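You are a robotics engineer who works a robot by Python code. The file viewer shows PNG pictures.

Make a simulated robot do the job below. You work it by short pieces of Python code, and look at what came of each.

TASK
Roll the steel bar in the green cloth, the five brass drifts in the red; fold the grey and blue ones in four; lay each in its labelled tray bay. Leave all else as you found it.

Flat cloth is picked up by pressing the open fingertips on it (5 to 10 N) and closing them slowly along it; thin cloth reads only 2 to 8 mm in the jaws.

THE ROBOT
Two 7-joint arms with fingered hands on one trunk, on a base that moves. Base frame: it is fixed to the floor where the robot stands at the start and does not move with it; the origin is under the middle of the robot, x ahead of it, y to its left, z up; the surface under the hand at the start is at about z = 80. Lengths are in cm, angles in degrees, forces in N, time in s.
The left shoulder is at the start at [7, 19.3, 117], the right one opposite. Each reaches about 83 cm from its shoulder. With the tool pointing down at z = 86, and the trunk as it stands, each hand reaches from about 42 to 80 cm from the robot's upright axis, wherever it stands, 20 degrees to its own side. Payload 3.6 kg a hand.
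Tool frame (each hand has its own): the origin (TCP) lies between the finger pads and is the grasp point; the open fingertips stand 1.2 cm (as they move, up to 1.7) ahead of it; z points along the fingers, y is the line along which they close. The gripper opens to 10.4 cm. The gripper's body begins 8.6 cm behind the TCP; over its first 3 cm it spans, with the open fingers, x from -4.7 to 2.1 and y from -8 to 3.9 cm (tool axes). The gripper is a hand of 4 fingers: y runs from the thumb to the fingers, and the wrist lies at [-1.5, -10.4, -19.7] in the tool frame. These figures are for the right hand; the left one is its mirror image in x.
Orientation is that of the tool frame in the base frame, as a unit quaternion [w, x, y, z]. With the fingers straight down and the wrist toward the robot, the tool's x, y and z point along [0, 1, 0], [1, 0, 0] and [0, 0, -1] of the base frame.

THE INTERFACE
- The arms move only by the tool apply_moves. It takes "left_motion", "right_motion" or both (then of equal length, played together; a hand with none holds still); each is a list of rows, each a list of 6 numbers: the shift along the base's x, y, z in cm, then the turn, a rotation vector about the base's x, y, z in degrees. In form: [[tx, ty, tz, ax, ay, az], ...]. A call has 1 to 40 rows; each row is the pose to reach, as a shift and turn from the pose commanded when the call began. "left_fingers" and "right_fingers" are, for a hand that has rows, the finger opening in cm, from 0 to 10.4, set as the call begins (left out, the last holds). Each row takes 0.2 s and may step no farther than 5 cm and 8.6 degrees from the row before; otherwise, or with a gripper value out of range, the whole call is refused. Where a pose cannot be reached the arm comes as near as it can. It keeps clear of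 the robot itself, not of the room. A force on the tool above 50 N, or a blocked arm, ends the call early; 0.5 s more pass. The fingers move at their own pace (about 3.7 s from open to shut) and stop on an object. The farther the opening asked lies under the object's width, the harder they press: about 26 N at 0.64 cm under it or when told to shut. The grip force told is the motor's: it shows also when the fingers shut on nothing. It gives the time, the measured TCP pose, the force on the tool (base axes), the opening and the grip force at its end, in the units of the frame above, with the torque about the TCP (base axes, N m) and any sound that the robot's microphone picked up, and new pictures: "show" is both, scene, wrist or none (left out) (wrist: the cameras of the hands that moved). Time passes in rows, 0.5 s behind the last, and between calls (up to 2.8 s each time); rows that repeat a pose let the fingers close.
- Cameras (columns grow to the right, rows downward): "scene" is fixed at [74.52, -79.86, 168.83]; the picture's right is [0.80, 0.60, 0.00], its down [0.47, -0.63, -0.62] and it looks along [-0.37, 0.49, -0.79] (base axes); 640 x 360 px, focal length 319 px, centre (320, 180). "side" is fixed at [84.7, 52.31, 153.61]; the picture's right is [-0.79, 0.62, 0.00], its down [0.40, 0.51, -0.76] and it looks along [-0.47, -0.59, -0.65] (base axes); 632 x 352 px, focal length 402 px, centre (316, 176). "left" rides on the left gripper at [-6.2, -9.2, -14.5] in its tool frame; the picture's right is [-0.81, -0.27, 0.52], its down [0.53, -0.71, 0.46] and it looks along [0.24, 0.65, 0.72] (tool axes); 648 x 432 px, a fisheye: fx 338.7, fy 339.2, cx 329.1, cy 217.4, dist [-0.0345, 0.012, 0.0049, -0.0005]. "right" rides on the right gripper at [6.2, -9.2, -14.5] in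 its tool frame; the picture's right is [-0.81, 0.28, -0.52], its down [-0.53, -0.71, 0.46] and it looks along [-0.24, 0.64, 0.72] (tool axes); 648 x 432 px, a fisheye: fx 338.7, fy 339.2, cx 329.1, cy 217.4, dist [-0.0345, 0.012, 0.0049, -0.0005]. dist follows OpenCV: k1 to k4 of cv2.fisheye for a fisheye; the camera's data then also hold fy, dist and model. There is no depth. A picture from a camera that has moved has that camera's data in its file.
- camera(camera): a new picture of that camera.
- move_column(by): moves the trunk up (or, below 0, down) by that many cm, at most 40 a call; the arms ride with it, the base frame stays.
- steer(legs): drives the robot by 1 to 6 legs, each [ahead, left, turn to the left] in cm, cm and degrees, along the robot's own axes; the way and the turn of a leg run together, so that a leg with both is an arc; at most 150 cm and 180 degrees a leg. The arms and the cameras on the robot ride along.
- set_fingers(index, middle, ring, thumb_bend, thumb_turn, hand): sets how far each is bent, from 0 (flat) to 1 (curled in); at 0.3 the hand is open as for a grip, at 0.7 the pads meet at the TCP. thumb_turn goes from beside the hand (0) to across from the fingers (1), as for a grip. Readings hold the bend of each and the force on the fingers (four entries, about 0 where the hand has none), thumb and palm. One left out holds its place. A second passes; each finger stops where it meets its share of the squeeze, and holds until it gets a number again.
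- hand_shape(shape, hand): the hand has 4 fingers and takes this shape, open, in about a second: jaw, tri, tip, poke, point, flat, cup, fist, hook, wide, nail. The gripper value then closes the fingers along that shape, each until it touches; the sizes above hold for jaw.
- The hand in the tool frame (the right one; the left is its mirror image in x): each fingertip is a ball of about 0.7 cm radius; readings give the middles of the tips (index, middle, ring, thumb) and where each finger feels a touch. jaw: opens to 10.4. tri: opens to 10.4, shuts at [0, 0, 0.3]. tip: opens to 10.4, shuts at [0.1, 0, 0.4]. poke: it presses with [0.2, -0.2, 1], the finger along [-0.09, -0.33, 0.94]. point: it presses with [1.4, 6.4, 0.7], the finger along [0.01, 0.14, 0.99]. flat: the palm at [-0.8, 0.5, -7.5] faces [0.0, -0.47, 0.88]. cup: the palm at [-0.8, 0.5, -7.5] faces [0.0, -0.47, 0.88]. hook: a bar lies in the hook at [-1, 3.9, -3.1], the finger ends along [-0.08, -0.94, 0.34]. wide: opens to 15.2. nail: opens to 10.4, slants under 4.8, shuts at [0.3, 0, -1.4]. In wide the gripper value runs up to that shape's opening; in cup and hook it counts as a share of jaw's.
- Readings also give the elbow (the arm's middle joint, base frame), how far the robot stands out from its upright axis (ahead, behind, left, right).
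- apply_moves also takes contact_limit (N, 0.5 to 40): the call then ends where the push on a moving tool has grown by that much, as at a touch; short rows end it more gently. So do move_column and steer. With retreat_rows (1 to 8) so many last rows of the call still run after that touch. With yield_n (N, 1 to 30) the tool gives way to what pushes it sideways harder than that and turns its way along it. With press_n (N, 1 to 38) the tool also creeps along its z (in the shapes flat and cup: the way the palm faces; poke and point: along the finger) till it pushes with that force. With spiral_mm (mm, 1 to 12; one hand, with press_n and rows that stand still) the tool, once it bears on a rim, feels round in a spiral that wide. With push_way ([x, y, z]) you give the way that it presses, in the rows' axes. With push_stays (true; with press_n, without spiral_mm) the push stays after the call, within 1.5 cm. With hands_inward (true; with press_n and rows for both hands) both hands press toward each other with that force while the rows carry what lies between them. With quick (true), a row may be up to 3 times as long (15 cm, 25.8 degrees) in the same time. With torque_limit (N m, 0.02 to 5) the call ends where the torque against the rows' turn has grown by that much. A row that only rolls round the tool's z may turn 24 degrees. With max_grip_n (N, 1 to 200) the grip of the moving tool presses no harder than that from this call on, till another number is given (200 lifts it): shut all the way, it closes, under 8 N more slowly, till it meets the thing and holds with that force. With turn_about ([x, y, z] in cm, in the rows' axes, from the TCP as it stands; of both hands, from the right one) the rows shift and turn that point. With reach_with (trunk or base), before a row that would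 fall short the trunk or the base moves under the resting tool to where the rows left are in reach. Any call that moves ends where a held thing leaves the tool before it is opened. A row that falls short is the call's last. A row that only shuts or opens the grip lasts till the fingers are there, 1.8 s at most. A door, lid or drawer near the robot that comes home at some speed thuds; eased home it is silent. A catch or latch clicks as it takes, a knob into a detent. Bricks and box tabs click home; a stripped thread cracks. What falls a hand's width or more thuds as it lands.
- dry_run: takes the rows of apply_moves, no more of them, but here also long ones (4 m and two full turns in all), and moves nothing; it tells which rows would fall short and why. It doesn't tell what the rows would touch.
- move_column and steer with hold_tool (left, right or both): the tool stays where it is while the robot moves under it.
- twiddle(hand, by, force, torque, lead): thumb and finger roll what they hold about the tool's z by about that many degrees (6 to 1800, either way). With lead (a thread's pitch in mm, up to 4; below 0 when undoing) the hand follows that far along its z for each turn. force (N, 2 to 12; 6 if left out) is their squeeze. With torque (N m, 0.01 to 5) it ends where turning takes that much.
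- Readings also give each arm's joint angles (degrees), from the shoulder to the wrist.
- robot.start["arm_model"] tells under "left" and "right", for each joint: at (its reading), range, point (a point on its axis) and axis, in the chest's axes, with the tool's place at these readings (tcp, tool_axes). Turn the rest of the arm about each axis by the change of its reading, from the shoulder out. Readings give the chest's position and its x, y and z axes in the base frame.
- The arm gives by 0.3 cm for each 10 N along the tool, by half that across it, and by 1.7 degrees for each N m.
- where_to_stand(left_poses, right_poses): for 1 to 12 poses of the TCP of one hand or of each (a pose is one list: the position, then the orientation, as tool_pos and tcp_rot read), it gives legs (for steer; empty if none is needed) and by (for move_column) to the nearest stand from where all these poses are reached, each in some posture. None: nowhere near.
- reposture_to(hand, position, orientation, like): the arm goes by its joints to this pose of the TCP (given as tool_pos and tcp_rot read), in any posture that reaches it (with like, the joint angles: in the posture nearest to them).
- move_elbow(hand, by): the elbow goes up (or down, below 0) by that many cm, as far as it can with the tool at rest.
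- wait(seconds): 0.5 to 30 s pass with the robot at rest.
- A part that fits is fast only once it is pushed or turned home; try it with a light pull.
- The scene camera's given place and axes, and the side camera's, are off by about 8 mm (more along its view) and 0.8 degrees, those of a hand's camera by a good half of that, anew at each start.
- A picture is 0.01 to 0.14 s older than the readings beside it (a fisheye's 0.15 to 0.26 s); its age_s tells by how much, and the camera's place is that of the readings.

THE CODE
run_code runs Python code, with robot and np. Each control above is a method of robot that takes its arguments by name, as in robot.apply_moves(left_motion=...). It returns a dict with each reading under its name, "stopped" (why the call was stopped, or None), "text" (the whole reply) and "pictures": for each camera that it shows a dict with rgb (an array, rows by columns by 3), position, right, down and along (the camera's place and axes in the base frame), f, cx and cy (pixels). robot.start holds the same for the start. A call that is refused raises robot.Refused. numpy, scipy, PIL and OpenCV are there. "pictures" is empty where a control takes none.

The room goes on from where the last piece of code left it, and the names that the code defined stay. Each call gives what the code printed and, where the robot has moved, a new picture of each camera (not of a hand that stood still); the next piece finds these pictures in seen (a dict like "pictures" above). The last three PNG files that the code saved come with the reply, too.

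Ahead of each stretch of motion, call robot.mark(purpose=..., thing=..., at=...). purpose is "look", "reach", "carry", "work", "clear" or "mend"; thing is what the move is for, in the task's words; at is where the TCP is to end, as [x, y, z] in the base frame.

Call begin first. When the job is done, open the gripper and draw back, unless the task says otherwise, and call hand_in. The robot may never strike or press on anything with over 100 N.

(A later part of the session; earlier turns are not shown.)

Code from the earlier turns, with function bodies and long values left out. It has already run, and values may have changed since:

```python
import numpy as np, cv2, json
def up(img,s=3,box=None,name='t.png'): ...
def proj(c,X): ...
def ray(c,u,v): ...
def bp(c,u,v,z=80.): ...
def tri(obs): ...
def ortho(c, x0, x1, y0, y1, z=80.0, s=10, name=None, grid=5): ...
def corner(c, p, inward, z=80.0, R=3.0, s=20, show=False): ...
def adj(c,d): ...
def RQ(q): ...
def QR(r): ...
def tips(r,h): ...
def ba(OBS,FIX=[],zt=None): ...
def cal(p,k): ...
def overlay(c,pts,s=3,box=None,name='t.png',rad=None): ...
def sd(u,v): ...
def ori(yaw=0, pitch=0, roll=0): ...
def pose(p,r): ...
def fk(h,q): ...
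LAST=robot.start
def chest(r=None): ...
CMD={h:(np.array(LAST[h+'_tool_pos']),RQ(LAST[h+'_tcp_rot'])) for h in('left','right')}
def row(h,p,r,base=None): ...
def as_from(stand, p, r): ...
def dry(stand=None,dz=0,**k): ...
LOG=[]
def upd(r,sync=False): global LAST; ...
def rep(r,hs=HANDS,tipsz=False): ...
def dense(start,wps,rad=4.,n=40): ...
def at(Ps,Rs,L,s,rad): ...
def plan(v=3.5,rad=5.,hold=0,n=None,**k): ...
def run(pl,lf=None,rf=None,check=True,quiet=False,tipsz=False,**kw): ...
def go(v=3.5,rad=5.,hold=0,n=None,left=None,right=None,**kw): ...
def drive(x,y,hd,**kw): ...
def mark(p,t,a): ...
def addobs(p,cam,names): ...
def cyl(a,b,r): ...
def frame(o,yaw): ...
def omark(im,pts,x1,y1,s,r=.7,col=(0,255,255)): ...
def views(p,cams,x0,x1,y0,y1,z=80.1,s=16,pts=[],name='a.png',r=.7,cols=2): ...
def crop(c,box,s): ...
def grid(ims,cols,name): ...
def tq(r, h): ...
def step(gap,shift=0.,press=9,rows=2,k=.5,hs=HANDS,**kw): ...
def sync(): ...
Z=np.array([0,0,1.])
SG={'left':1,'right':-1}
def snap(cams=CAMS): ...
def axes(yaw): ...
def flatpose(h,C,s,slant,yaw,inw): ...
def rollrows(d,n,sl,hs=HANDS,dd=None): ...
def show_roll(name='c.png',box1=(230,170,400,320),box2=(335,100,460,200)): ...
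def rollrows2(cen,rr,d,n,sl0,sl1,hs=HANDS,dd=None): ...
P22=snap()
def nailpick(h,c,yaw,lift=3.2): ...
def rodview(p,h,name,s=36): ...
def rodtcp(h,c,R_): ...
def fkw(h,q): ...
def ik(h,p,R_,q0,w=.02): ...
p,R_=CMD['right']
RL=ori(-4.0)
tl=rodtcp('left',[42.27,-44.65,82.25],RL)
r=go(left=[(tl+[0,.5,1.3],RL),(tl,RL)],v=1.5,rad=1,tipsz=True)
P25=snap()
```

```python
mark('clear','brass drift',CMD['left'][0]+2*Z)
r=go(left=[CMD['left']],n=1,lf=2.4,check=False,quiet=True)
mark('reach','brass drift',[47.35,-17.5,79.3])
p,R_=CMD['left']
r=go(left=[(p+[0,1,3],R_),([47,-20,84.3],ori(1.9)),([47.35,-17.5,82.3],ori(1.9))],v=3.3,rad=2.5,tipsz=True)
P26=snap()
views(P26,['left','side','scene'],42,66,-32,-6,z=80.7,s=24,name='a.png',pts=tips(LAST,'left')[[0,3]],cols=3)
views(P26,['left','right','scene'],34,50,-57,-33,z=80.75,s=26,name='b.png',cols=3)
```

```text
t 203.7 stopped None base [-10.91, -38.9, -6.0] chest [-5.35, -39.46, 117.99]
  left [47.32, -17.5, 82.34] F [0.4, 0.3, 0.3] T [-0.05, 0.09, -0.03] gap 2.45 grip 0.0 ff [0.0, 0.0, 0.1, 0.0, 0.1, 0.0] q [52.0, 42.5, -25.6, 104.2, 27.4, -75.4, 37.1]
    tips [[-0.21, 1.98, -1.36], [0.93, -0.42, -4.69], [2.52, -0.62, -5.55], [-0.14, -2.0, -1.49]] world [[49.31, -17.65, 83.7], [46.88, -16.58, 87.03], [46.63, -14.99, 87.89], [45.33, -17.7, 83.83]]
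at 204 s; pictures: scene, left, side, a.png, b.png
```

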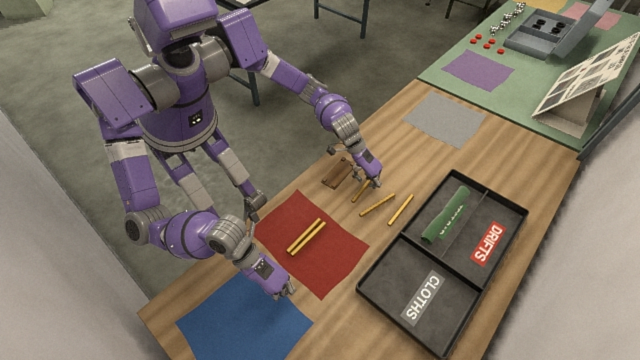

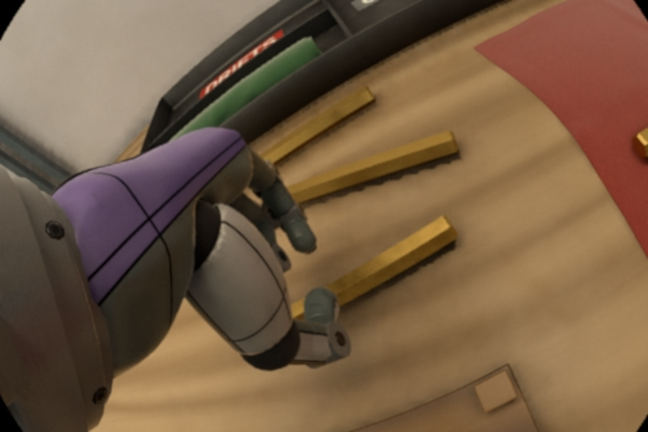

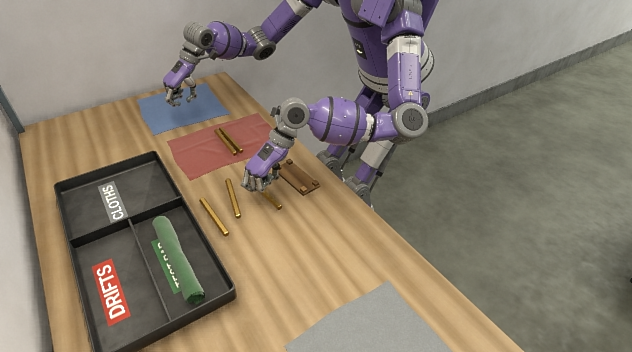

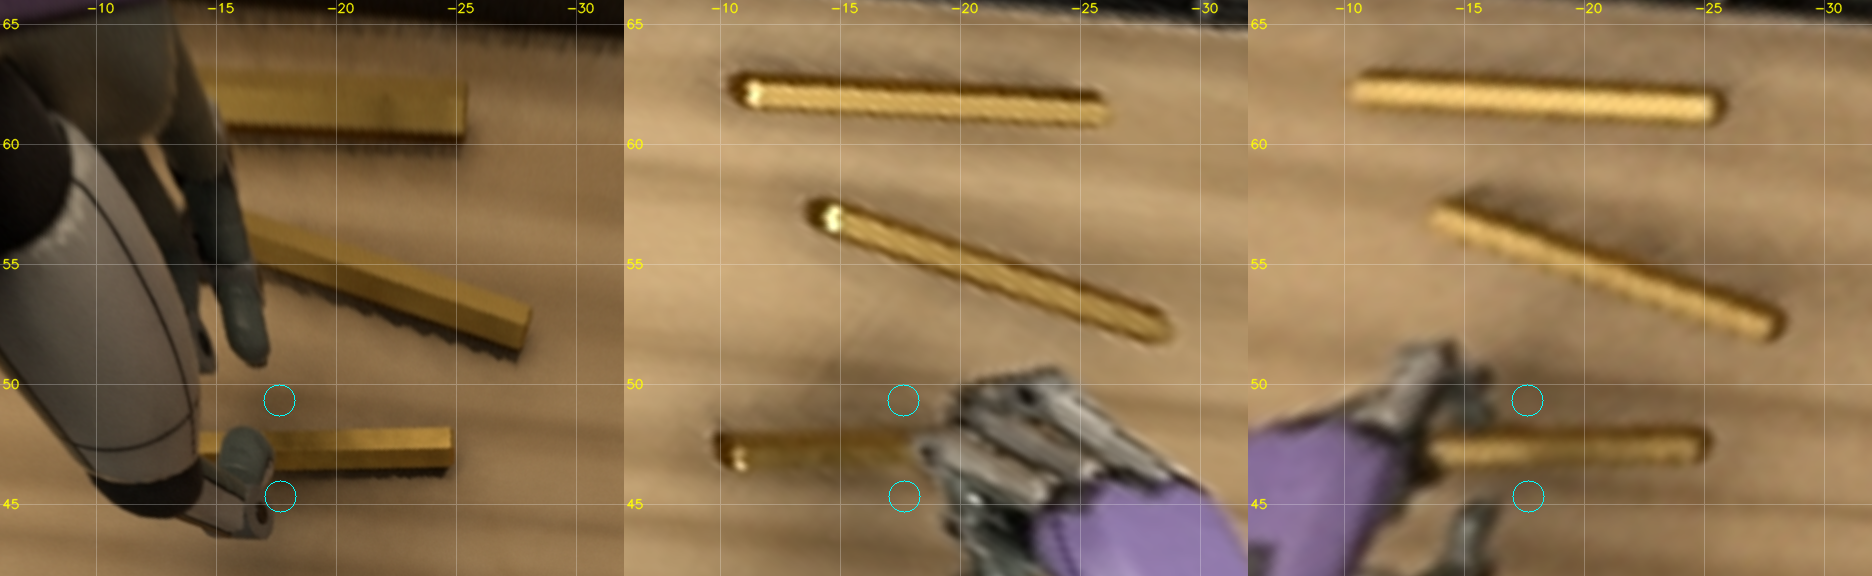

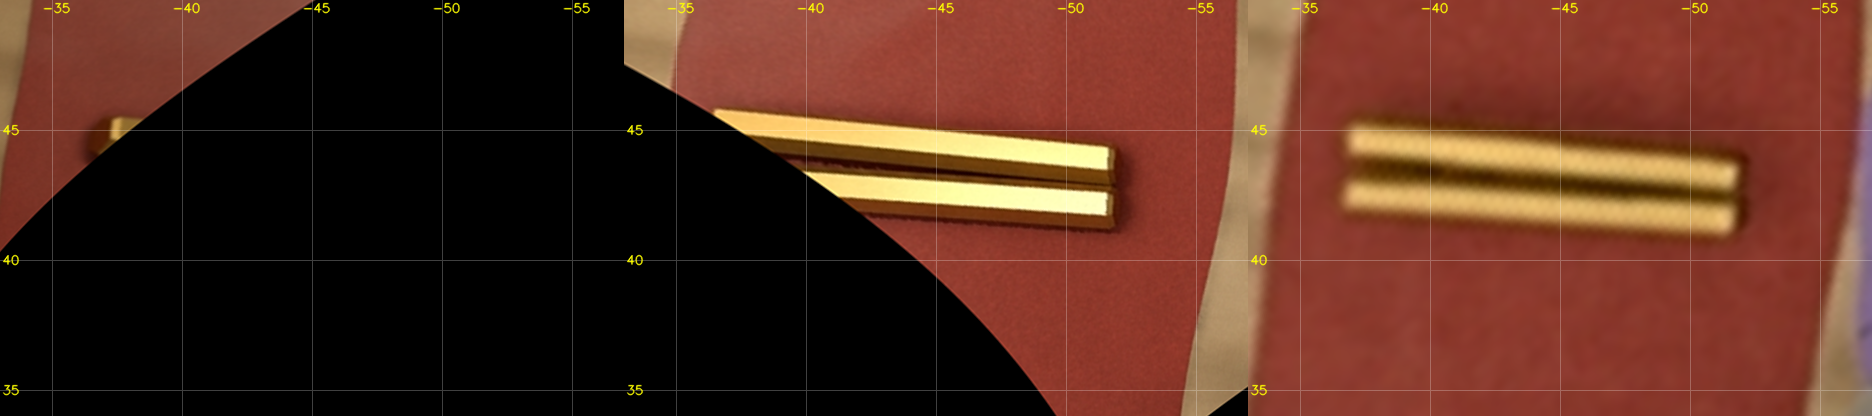

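```python
def nailpick(h,c,yaw,lift=2.0):
    R_=ori(yaw);t=np.array([c[0],c[1],79.55])-R_.apply([-.24*SG[h],-.05,0])
    g={('lf' if h=='left' else 'rf'):0.}
    go(**{h:[(t,R_)]},n=3,quiet=True)
    go(**{h:[CMD[h]]},n=3,press_n=3,check=False)
    go(**{h:[CMD[h]]},n=7,press_n=3,max_grip_n=8,check=False,**g)
    r=go(**{h:[(CMD[h][0]+lift*Z,R_)]},n=3,tipsz=True)
    assert r[h+'_finger_gap']>.5 and r[h+'_contact_force'][2]<-1.2 and not r['stopped']
    sync()
def rodcarry(c,yaw,over=84.6):
    R_=ori(yaw);t=rodtcp('left',c,R_);p,R0=CMD['left']
    mark('carry','brass drift',t)
    return go(left=[(np.array([p[0],p[1]-2,max(over,t[2]+2)]),R0),(np.array([t[0],t[1]+2,max(over,t[2]+2)]),R_),(t,R_)],v=3.,rad=2.5,tipsz=True)
nailpick('left',[47.3,-17.55],1.9)
r=rodcarry([40.42,-44.35,82.25],-3.8)
P27=snap()
views(P27,['left','right','scene'],34,50,-57,-33,z=82.2,s=26,name='b.png',cols=3,pts=tips(LAST,'left')[[0,3]])
```

```text
t 205.6 stopped None base [-10.91, -38.9, -6.0] chest [-5.36, -39.46, 118.0]
  left [47.3, -17.3, 79.29] F [0.5, 0.4, 1.8] T [-0.05, 0.03, -0.01] gap 2.45 grip 0.0 ff [1.6, 0.0, 0.0, 0.0, 0.0, 0.1] q [49.6, 41.4, -26.4, 101.0, 25.2, -70.7, 36.9]
t 208.0 stopped None base [-10.91, -38.9, -6.0] chest [-5.38, -39.47, 117.99]
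  left [47.28, -17.34, 79.22] F [-1.2, 0.6, 3.0] T [-0.07, 0.03, -0.03] gap 1.26 grip 7.9 ff [8.8, 0.0, 0.0, 0.0, 8.8, 0.1] q [49.6, 41.3, -26.4, 100.9, 25.2, -70.6, 36.9]
t 209.0 stopped None base [-10.91, -38.9, -6.0] chest [-5.33, -39.46, 117.99]
  left [47.29, -17.32, 81.13] F [0.1, 0.2, -2.0] T [-0.03, 0.01, -0.02] gap 0.9 grip 8.2 ff [6.3, 0.1, 0.0, 0.0, 6.5, 0.1] q [50.8, 42.1, -25.6, 103.1, 26.5, -73.6, 36.9]
    tips [[-0.33, 1.09, -1.33], [0.97, -0.18, -5.83], [2.56, -0.39, -6.65], [-0.19, -1.45, -1.5]] world [[48.39, -17.61, 82.46], [47.09, -16.35, 86.96], [46.83, -14.76, 87.78], [45.85, -17.55, 82.63]]
t 212.1 stopped None base [-10.91, -38.9, -6.0] chest [-5.32, -39.46, 117.92]
  left [40.64, -44.09, 80.84] F [0.1, 0.0, -1.9] T [0.0, 0.04, 0.0] gap 0.86 grip 7.6 ff [6.4, 0.0, 0.0, 0.0, 6.5, 0.1] q [59.9, 12.0, -50.5, 103.3, 2.5, -92.1, 53.0]
    tips [[-0.33, 1.09, -1.33], [0.97, -0.18, -5.83], [2.56, -0.39, -6.65], [-0.19, -1.45, -1.5]] world [[41.7, -44.5, 82.17], [40.51, -43.15, 86.68], [40.41, -41.56, 87.51], [39.18, -44.2, 82.34]]
at 212 s; pictures: scene, left, side, b.png
```

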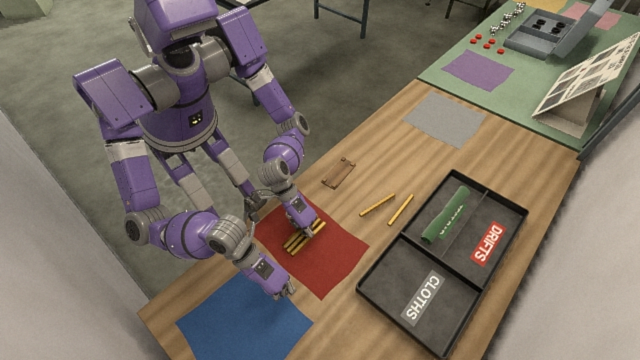

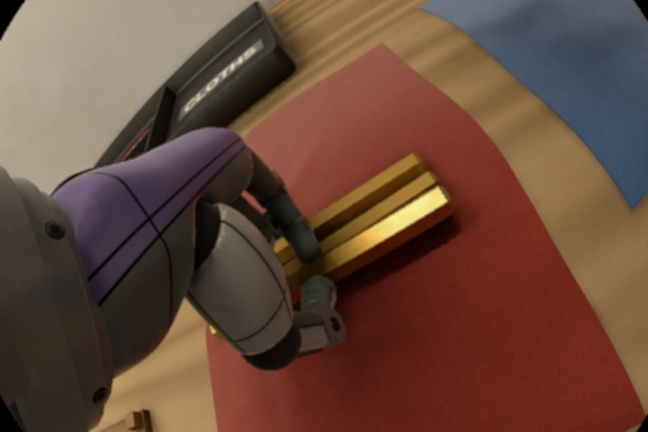

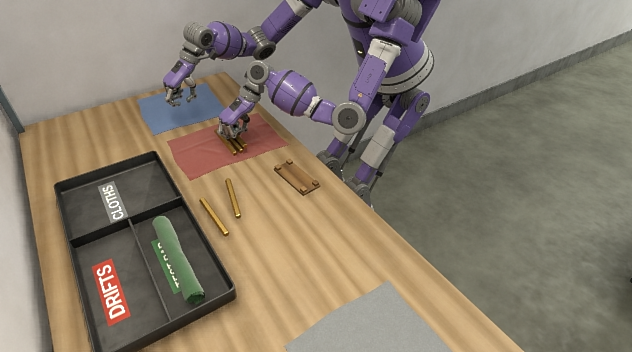

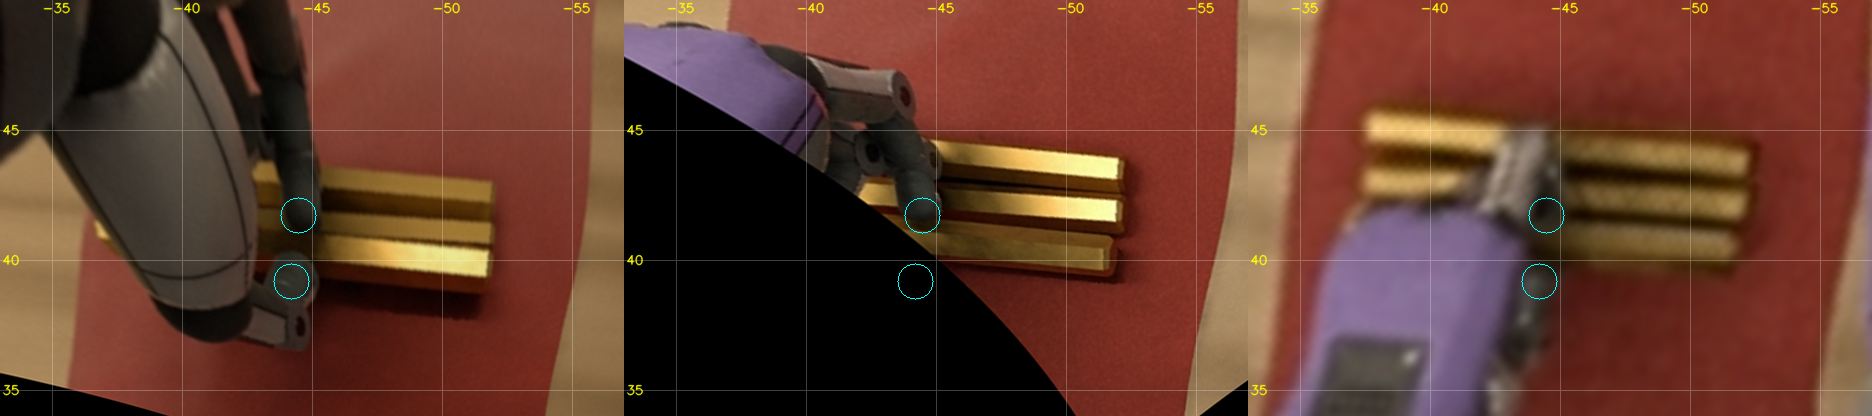

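```python
def release_to(c,yaw):
    mark('clear','brass drift',CMD['left'][0]+2*Z)
    go(left=[CMD['left']],n=1,lf=2.4,check=False,quiet=True)
    R_=ori(yaw);t=np.array([c[0],c[1],82.])-R_.apply([-.24,-.05,0])
    mark('reach','brass drift',t-2.7*Z)
    p,R0=CMD['left']
    return go(left=[(p+[0,1,3],R0),(t+[-.5,-2,2.3],R_),(t,R_)],v=3.3,rad=2.5,tipsz=True)
r=release_to([54.7,-21.0],-18.4)
P28=snap()
views(P28,['left','side','scene'],46,68,-32,-6,z=80.7,s=24,name='a.png',pts=tips(LAST,'left')[[0,3]],cols=3)
views(P28,['side','right','scene'],34,50,-57,-33,z=81.35,s=26,name='b.png',cols=3)
```

```text
t 216.4 stopped None base [-10.91, -38.9, -6.0] chest [-5.33, -39.46, 117.92]
  left [54.89, -20.77, 82.06] F [0.2, 0.3, 0.2] T [-0.03, 0.05, -0.02] gap 2.34 grip 0.0 ff [0.0, 0.0, 0.0, 0.0, 0.0, 0.0] q [67.3, 35.3, -31.9, 80.6, 41.3, -64.6, 8.3]
    tips [[-0.19, 1.87, -1.27], [0.91, -0.34, -4.71], [2.54, -0.73, -5.51], [-0.23, -2.0, -1.53]] world [[56.61, -21.54, 83.33], [54.84, -19.83, 86.78], [54.97, -18.16, 87.58], [52.92, -20.38, 83.59]]
at 216 s; pictures: scene, left, side, a.png, b.png
```

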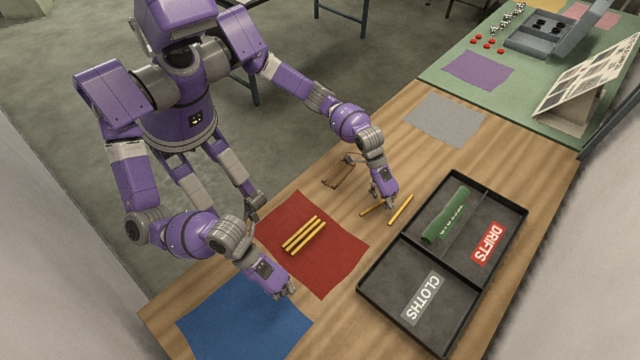

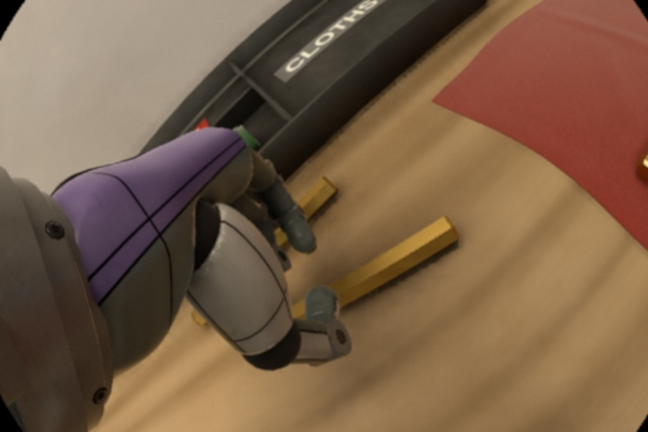

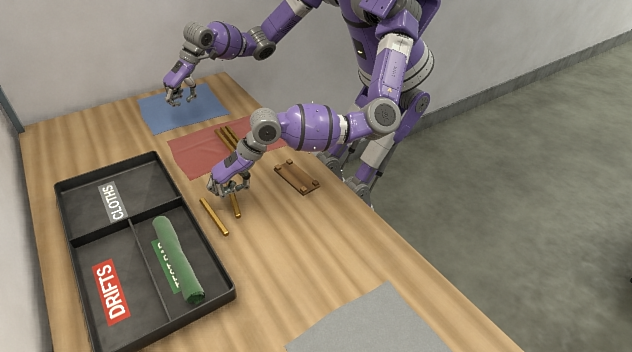

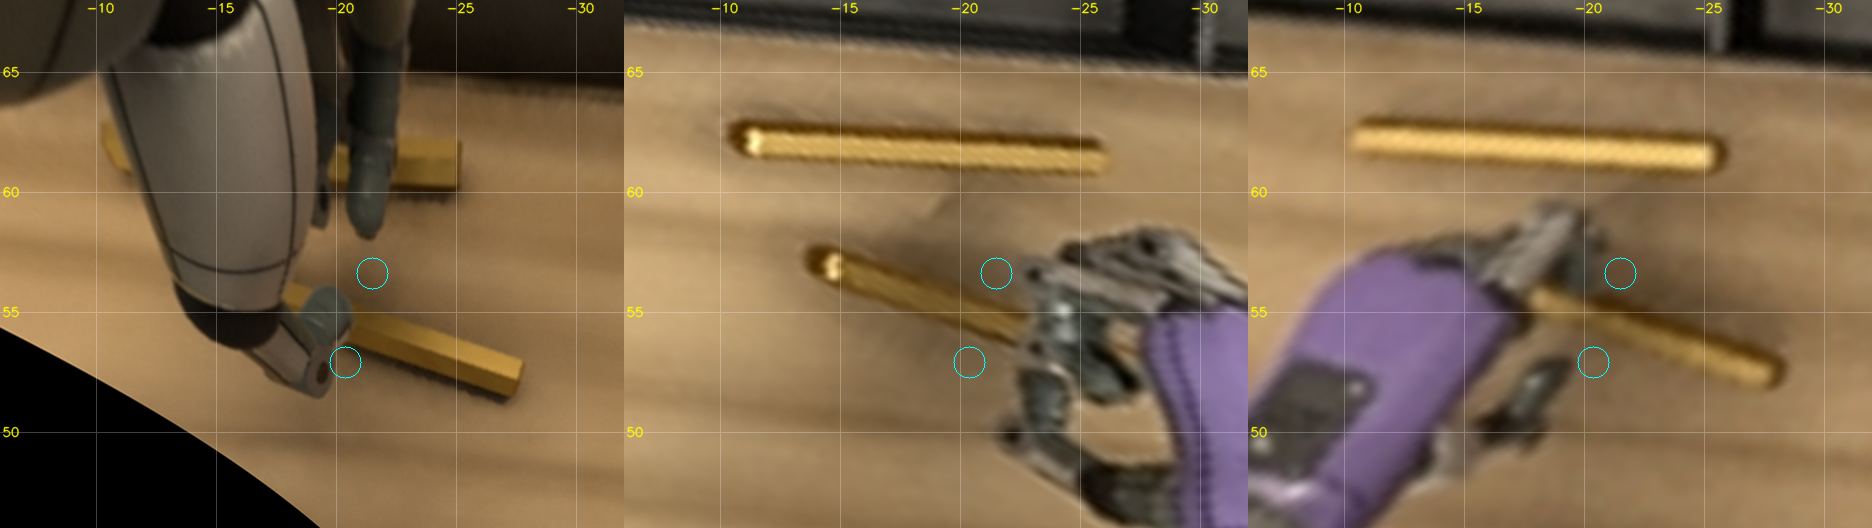

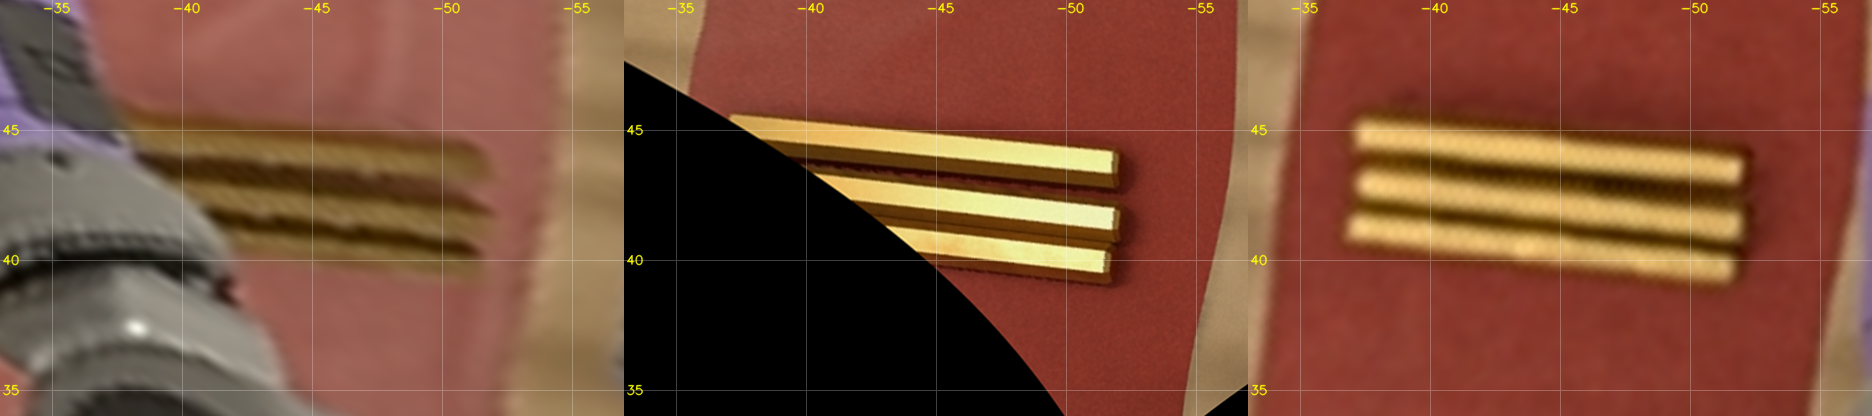

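```python
nailpick('left',[54.65,-20.95],-18.4)
r=rodcarry([43.25,-44.55,82.35],-5.5)
P29=snap()
views(P29,['left','right','scene'],34,50,-57,-33,z=82.2,s=26,name='b.png',cols=3,pts=tips(LAST,'left')[[0,3]])
```

```text
t 218.2 stopped None base [-10.91, -38.9, -6.0] chest [-5.34, -39.46, 117.93]
  left [54.83, -20.74, 79.33] F [0.3, 0.4, 1.1] T [-0.05, 0.01, -0.02] gap 2.34 grip 0.1 ff [1.0, 0.0, 0.0, 0.0, 0.0, 0.0] q [65.6, 34.2, -32.3, 77.6, 40.8, -60.6, 6.6]
t 220.8 stopped None base [-10.91, -38.9, -6.0] chest [-5.36, -39.47, 117.93]
  left [54.79, -20.76, 79.27] F [-0.6, 0.6, 2.7] T [-0.06, -0.01, -0.02] gap 1.15 grip 8.3 ff [9.5, 0.0, 0.1, 0.0, 8.7, 0.0] q [65.5, 34.2, -32.3, 77.6, 40.8, -60.5, 6.6]
t 221.8 stopped None base [-10.91, -38.9, -6.0] chest [-5.32, -39.46, 117.92]
  left [54.78, -20.69, 81.15] F [0.4, 0.3, -2.0] T [-0.03, 0.05, -0.04] gap 0.86 grip 8.2 ff [6.2, 0.1, 0.1, 0.0, 6.5, 0.0] q [66.7, 35.0, -31.8, 79.5, 41.8, -63.5, 7.1]
    tips [[-0.26, 1.19, -1.3], [0.92, -0.2, -5.92], [2.51, -0.43, -6.55], [-0.19, -1.45, -1.48]] world [[55.83, -21.31, 82.45], [54.91, -19.75, 87.07], [55.19, -18.17, 87.7], [53.35, -20.41, 82.64]]
t 224.8 stopped None base [-10.91, -38.9, -6.0] chest [-5.33, -39.46, 117.92]
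  left [43.38, -44.38, 80.95] F [0.3, 0.4, -1.0] T [-0.04, 0.09, -0.02] gap 0.86 grip 7.5 ff [6.6, 0.1, 0.0, 0.0, 7.0, 0.0] q [62.5, 10.9, -48.7, 97.6, 4.9, -88.1, 49.8]
    tips [[-0.3, 1.01, -1.37], [0.89, -0.17, -5.83], [2.51, -0.43, -6.55], [-0.19, -1.45, -1.48]] world [[44.35, -44.77, 82.32], [43.27, -43.48, 86.78], [43.16, -41.84, 87.5], [41.91, -44.44, 82.43]]
at 227 s; pictures: scene, left, side, b.png
```

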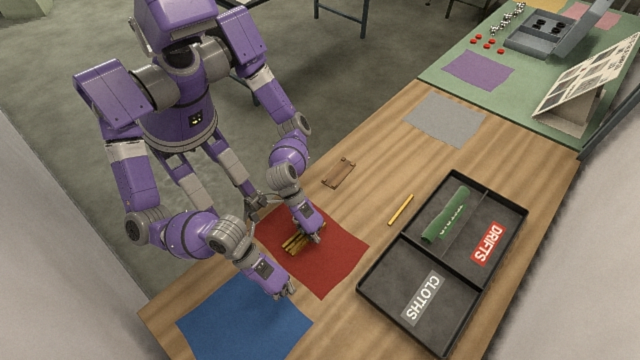

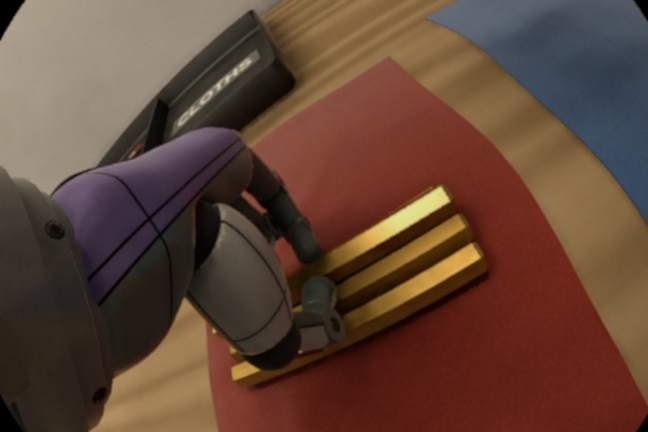

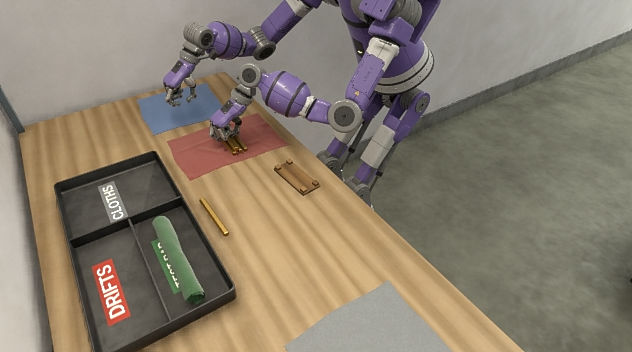

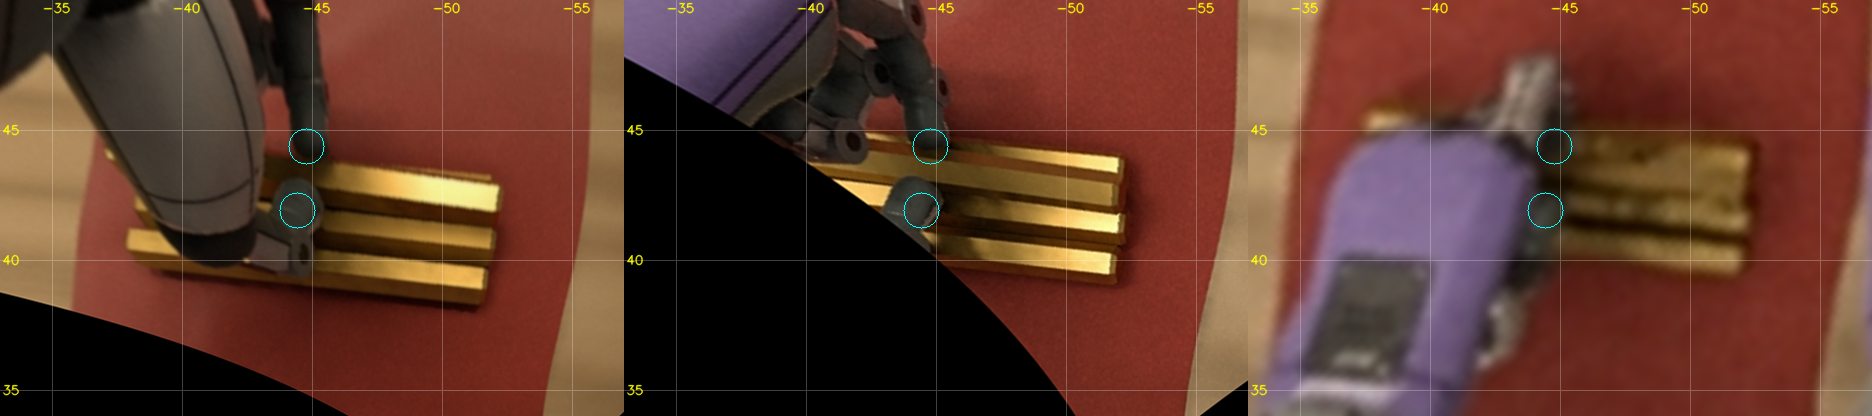

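```python
grid([crop(P29['right'],(0,0,220,300),3.4),crop(P22['left'],(380,0,648,300),3.4)],2,'a.png')
grid([crop(P29['side'],(195,90,275,160),11),crop(P29['scene'],(270,185,350,255),11)],2,'b.png')
print([ (l['time'],l['right_tool_pos']) for l in LOG if abs(l['time']-166.7)<.2])
```

```text
[(166.7, [55.32, 18.95, 82.6])]
at 227 s; pictures: a.png, b.png
```

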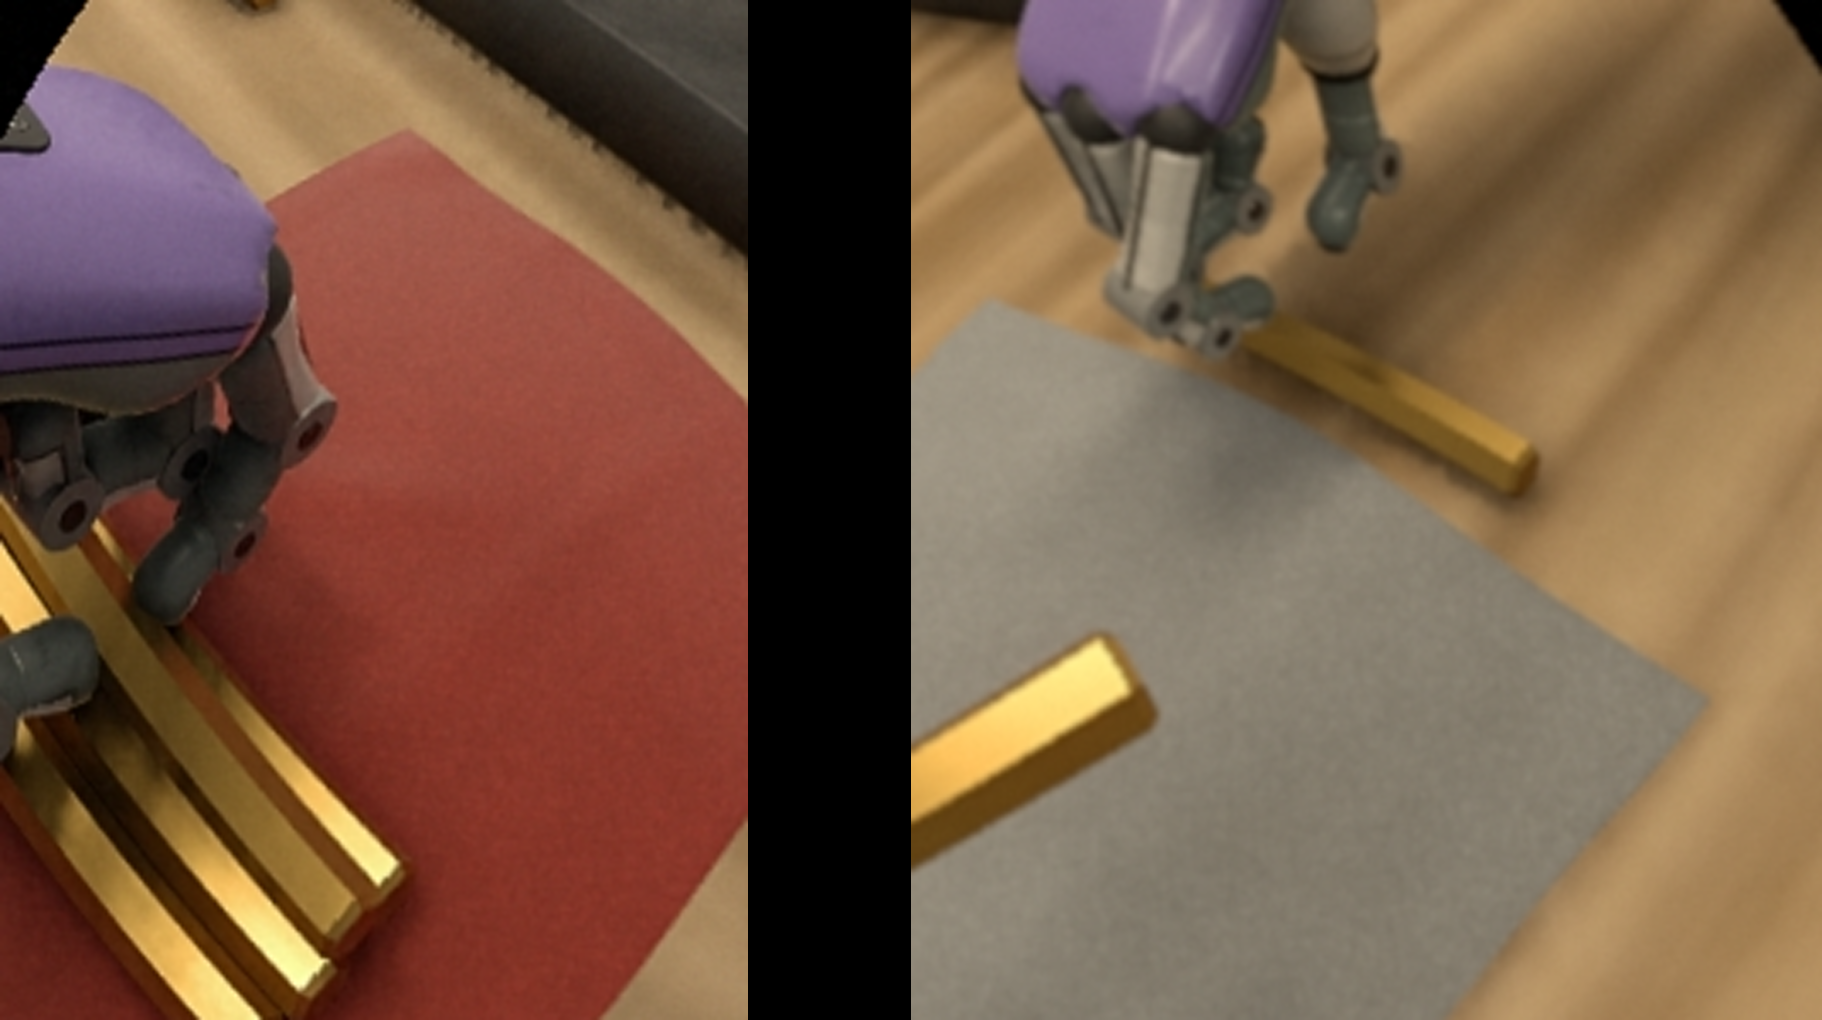

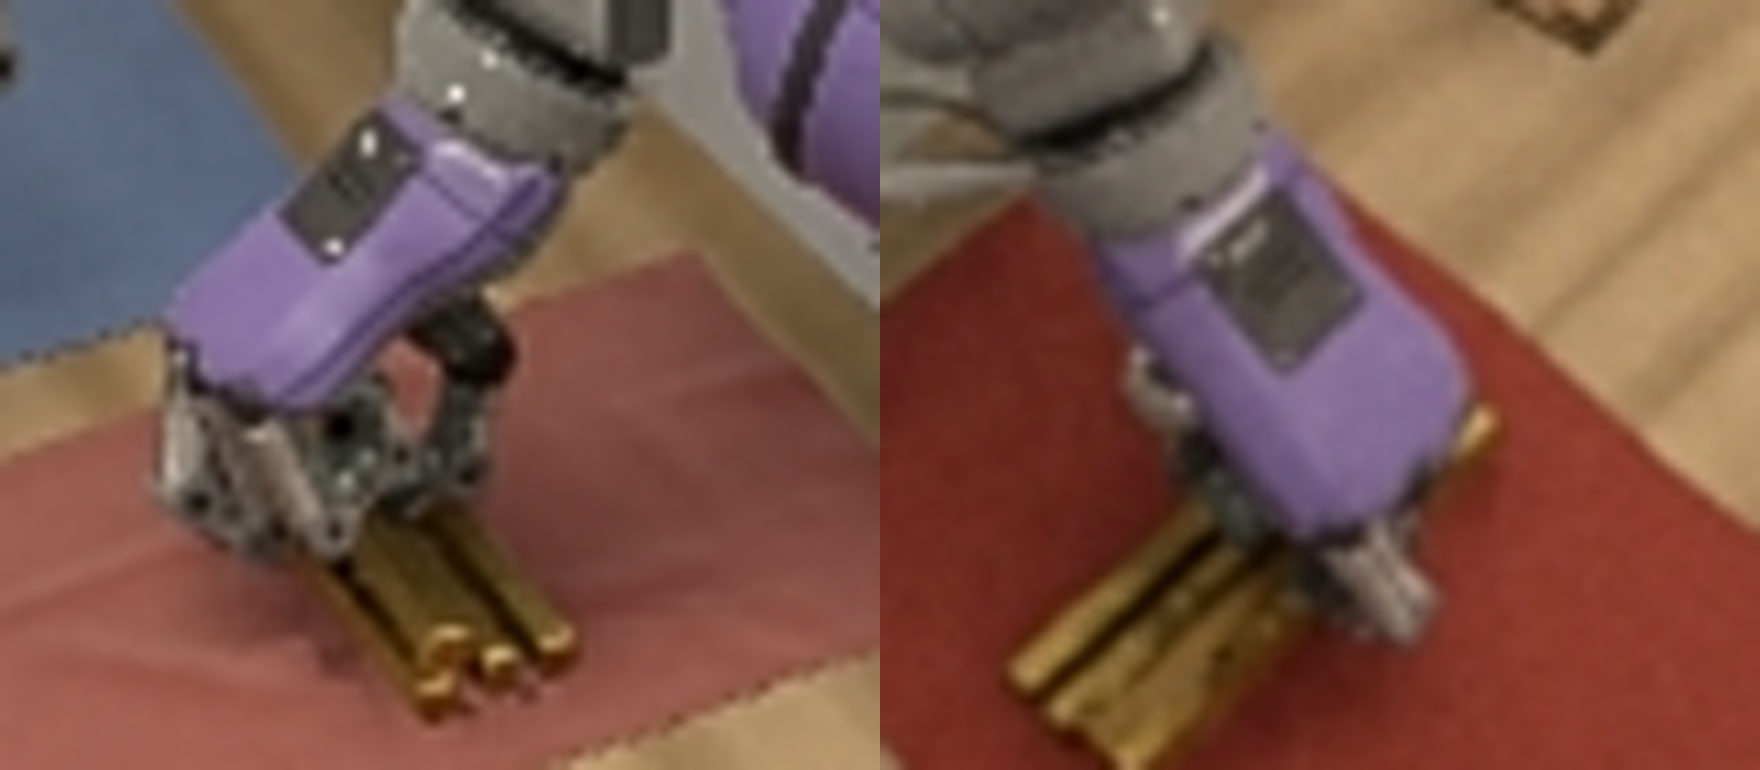

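```python
def intool(st,h,X): return RQ(st[h+'_tcp_rot']).inv().apply(X-np.array(st[h+'_tool_pos']))
def hit_plane(c,uv,st,h,xt):
    R_=RQ(st[h+'_tcp_rot']);o=intool(st,h,c['position']);d=R_.inv().apply(ray(c,*uv));return o+d*(xt-o[0])/d[0]
c=cal(P29,'right')
for n,uv,xt in(('PIP',(309/3.4,432/3.4),-1.45),('DIP',(245/3.4,545/3.4),-1.1)):print(n,hit_plane(c,uv,LAST,'left',xt).round(2))
print(intool(LAST,'left',tri([(c,300/3.4,410/3.4),(cal(P29,'side'),195+185/11,90+487/11),(cal(P29,'scene'),270+(1405-880)/11,185+615/11)])[0]).round(2))
st=[l for l in LOG if abs(l['time']-166.7)<.2][0];c=cal(P22,'left')
for n,uv,xt in(('PIP',(380+(1167-911)/3.4,311/3.4),1.45),('DIP',(380+(1221-911)/3.4,336/3.4),1.1)):print(n,hit_plane(c,uv,st,'right',xt).round(2))
```

```text
PIP [-1.45  4.46 -4.33]
DIP [-1.1   3.03 -2.03]
[-0.44  4.66 -3.87]
PIP [ 1.45  5.17 -4.57]
DIP [ 1.1   3.68 -2.35]
at 227 s; pictures: none, as the robot has not moved
```

```python
mark('clear','brass drift',CMD['left'][0]+5*Z)
go(left=[CMD['left']],n=1,lf=2.2,check=False,quiet=True)
p,R0=CMD['left']
go(left=[(p+[0,.5,3],R0),(p+[3,5,6],R0)],v=2.8,rad=2,quiet=True)
r=robot.hand_shape(shape='jaw',hand='left');upd(r);sync()
D3=np.array([61.85,-18.1,80.7]);R3=ori(-2.6)
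mark('reach','brass drift',D3+[0,-.3,.5])
r=go(left=[(D3+[-2.5,-2,6.5],R3),(D3+[0,-.3,3.6],R3)],n=14,lf=2.8,rad=2.5,tipsz=True)
P30=snap()
views(P30,['left','side','scene'],50,72,-32,-6,z=80.7,s=24,name='a.png',pts=tips(LAST,'left'),cols=3)
views(P30,['side','right','scene'],34,50,-57,-33,z=81.35,s=26,name='b.png',cols=3)
```

```text
t 234.4 stopped None base [-10.91, -38.9, -6.0] chest [-5.35, -39.46, 117.97]
  left [61.82, -18.37, 84.24] F [0.1, 0.0, 0.4] T [0.0, 0.03, 0.0] gap 2.81 grip 0.0 ff [0.0, 0.0, 0.0, 0.0, 0.0, 0.0] q [78.6, 26.1, -29.0, 60.2, 30.9, -64.7, 13.3]
    tips [[-0.6, 2.13, 0.41], [1.14, 2.17, 0.32], [2.75, 2.14, 0.0], [-0.05, -2.22, 0.35]] world [[63.92, -19.08, 83.83], [64.05, -17.34, 83.92], [64.1, -15.74, 84.24], [59.6, -18.3, 83.89]]
at 234 s; pictures: scene, left, side, a.png, b.png
```

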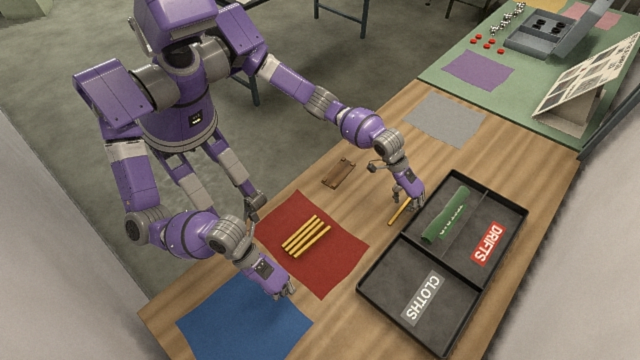

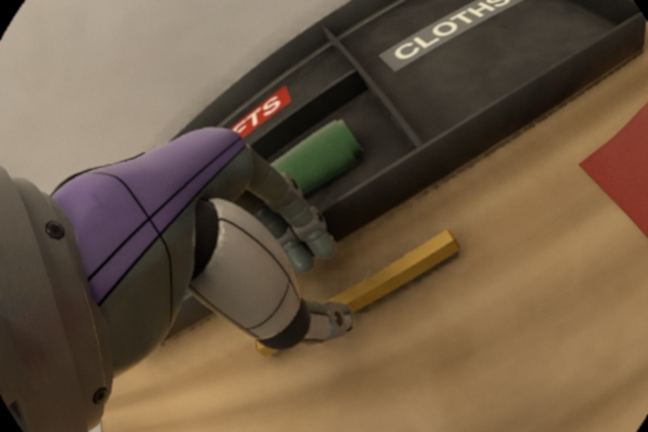

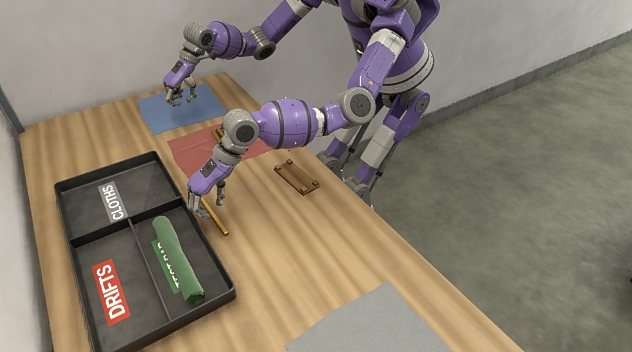

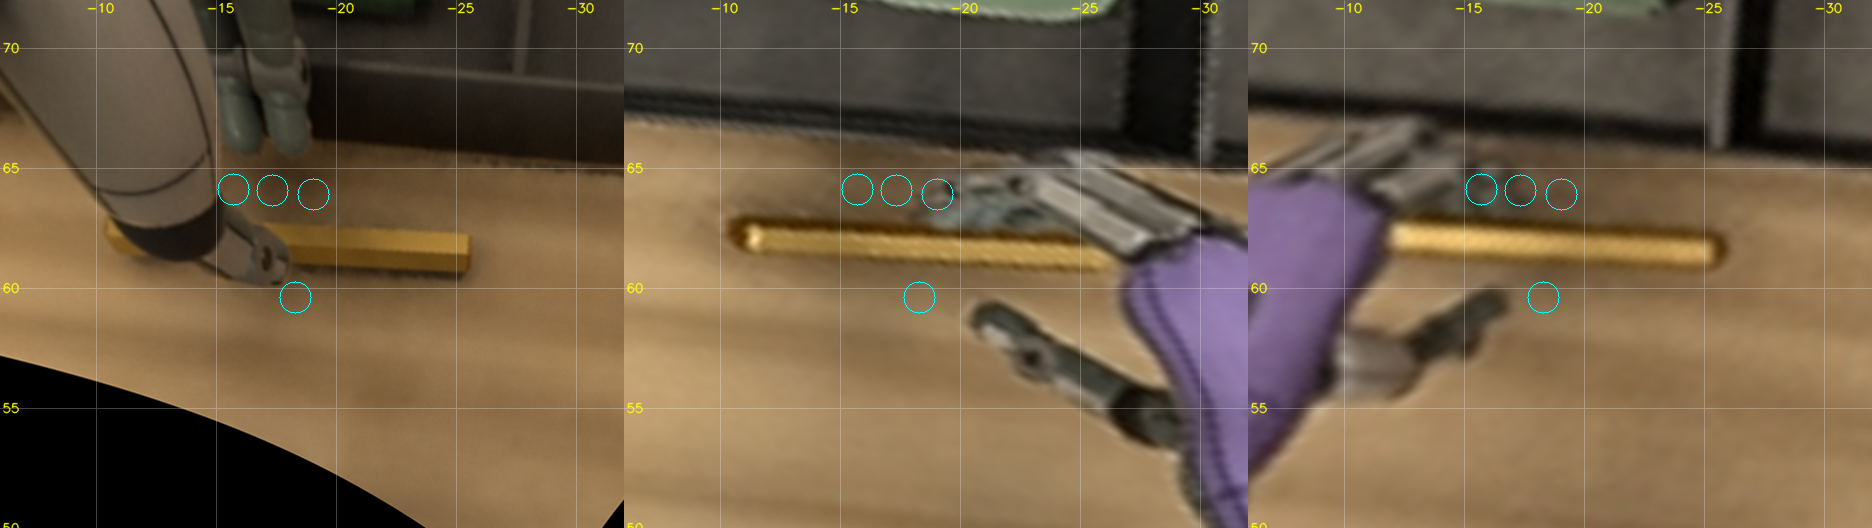

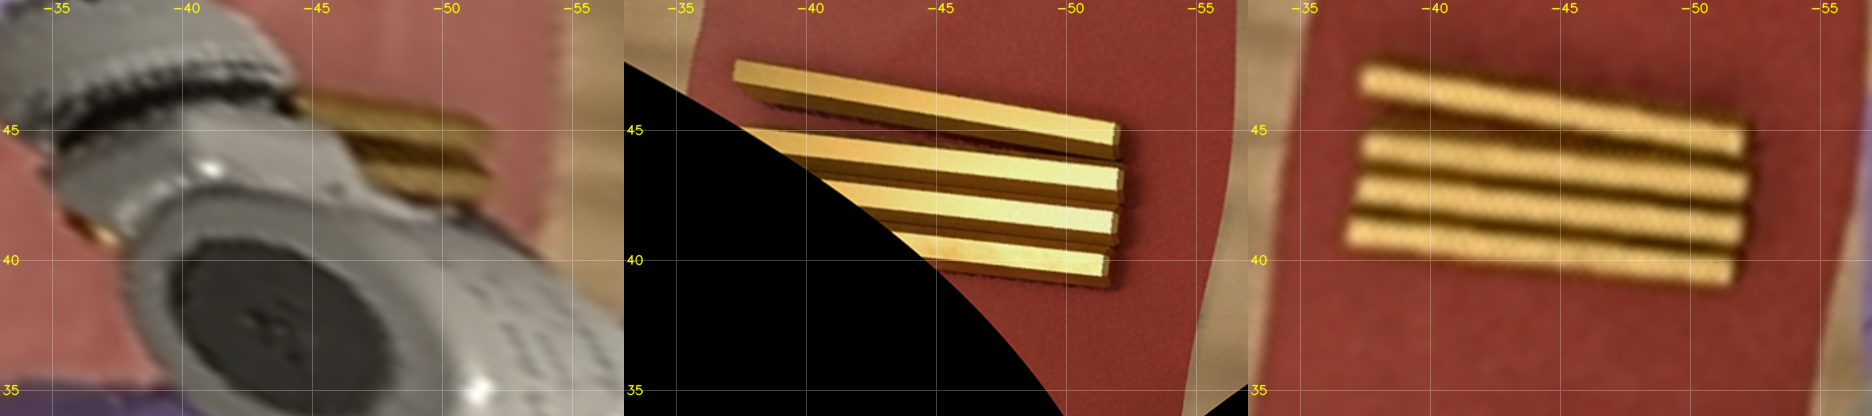

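```python
import inspect
p=snap()
grid([p[k]['rgb'] for k in ('scene','side','left','right')],2,'all.png')
views(p,['scene','side','left'],25,75,-60,-5,z=80.7,s=12,pts=[],name='v.png',cols=3)
rep(LAST,tipsz=True)
```

```text
t 234.4 stopped None base [-10.91, -38.9, -6.0] chest [-5.35, -39.46, 117.97]
  left [61.82, -18.37, 84.24] F [0.1, 0.0, 0.4] T [0.0, 0.03, 0.0] gap 2.81 grip 0.0 ff [0.0, 0.0, 0.0, 0.0, 0.0, 0.0] q [78.6, 26.1, -29.0, 60.2, 30.9, -64.7, 13.3]
    tips [[-0.6, 2.13, 0.41], [1.14, 2.17, 0.32], [2.75, 2.14, 0.0], [-0.05, -2.22, 0.35]] world [[63.92, -19.08, 83.83], [64.05, -17.34, 83.92], [64.1, -15.74, 84.24], [59.6, -18.3, 83.89]]
  right [48.01, -62.81, 86.94] F [-0.3, 0.2, -0.1] T [-0.02, -0.04, -0.01] gap 1.98 grip 0.0 ff [0.1, 0.0, 0.0, 0.0, 0.0, 0.0] q [63.6, 23.8, -22.5, 95.0, 26.7, -82.6, 14.5]
    tips [[0.11, 1.76, -1.27], [-0.91, -0.36, -4.69], [-2.49, -0.76, -5.46], [0.22, -1.84, -1.53]] world [[49.76, -62.59, 88.21], [47.7, -63.73, 91.63], [47.4, -65.33, 92.41], [46.16, -62.7, 88.47]]
at 234 s; pictures: all.png, v.png
```

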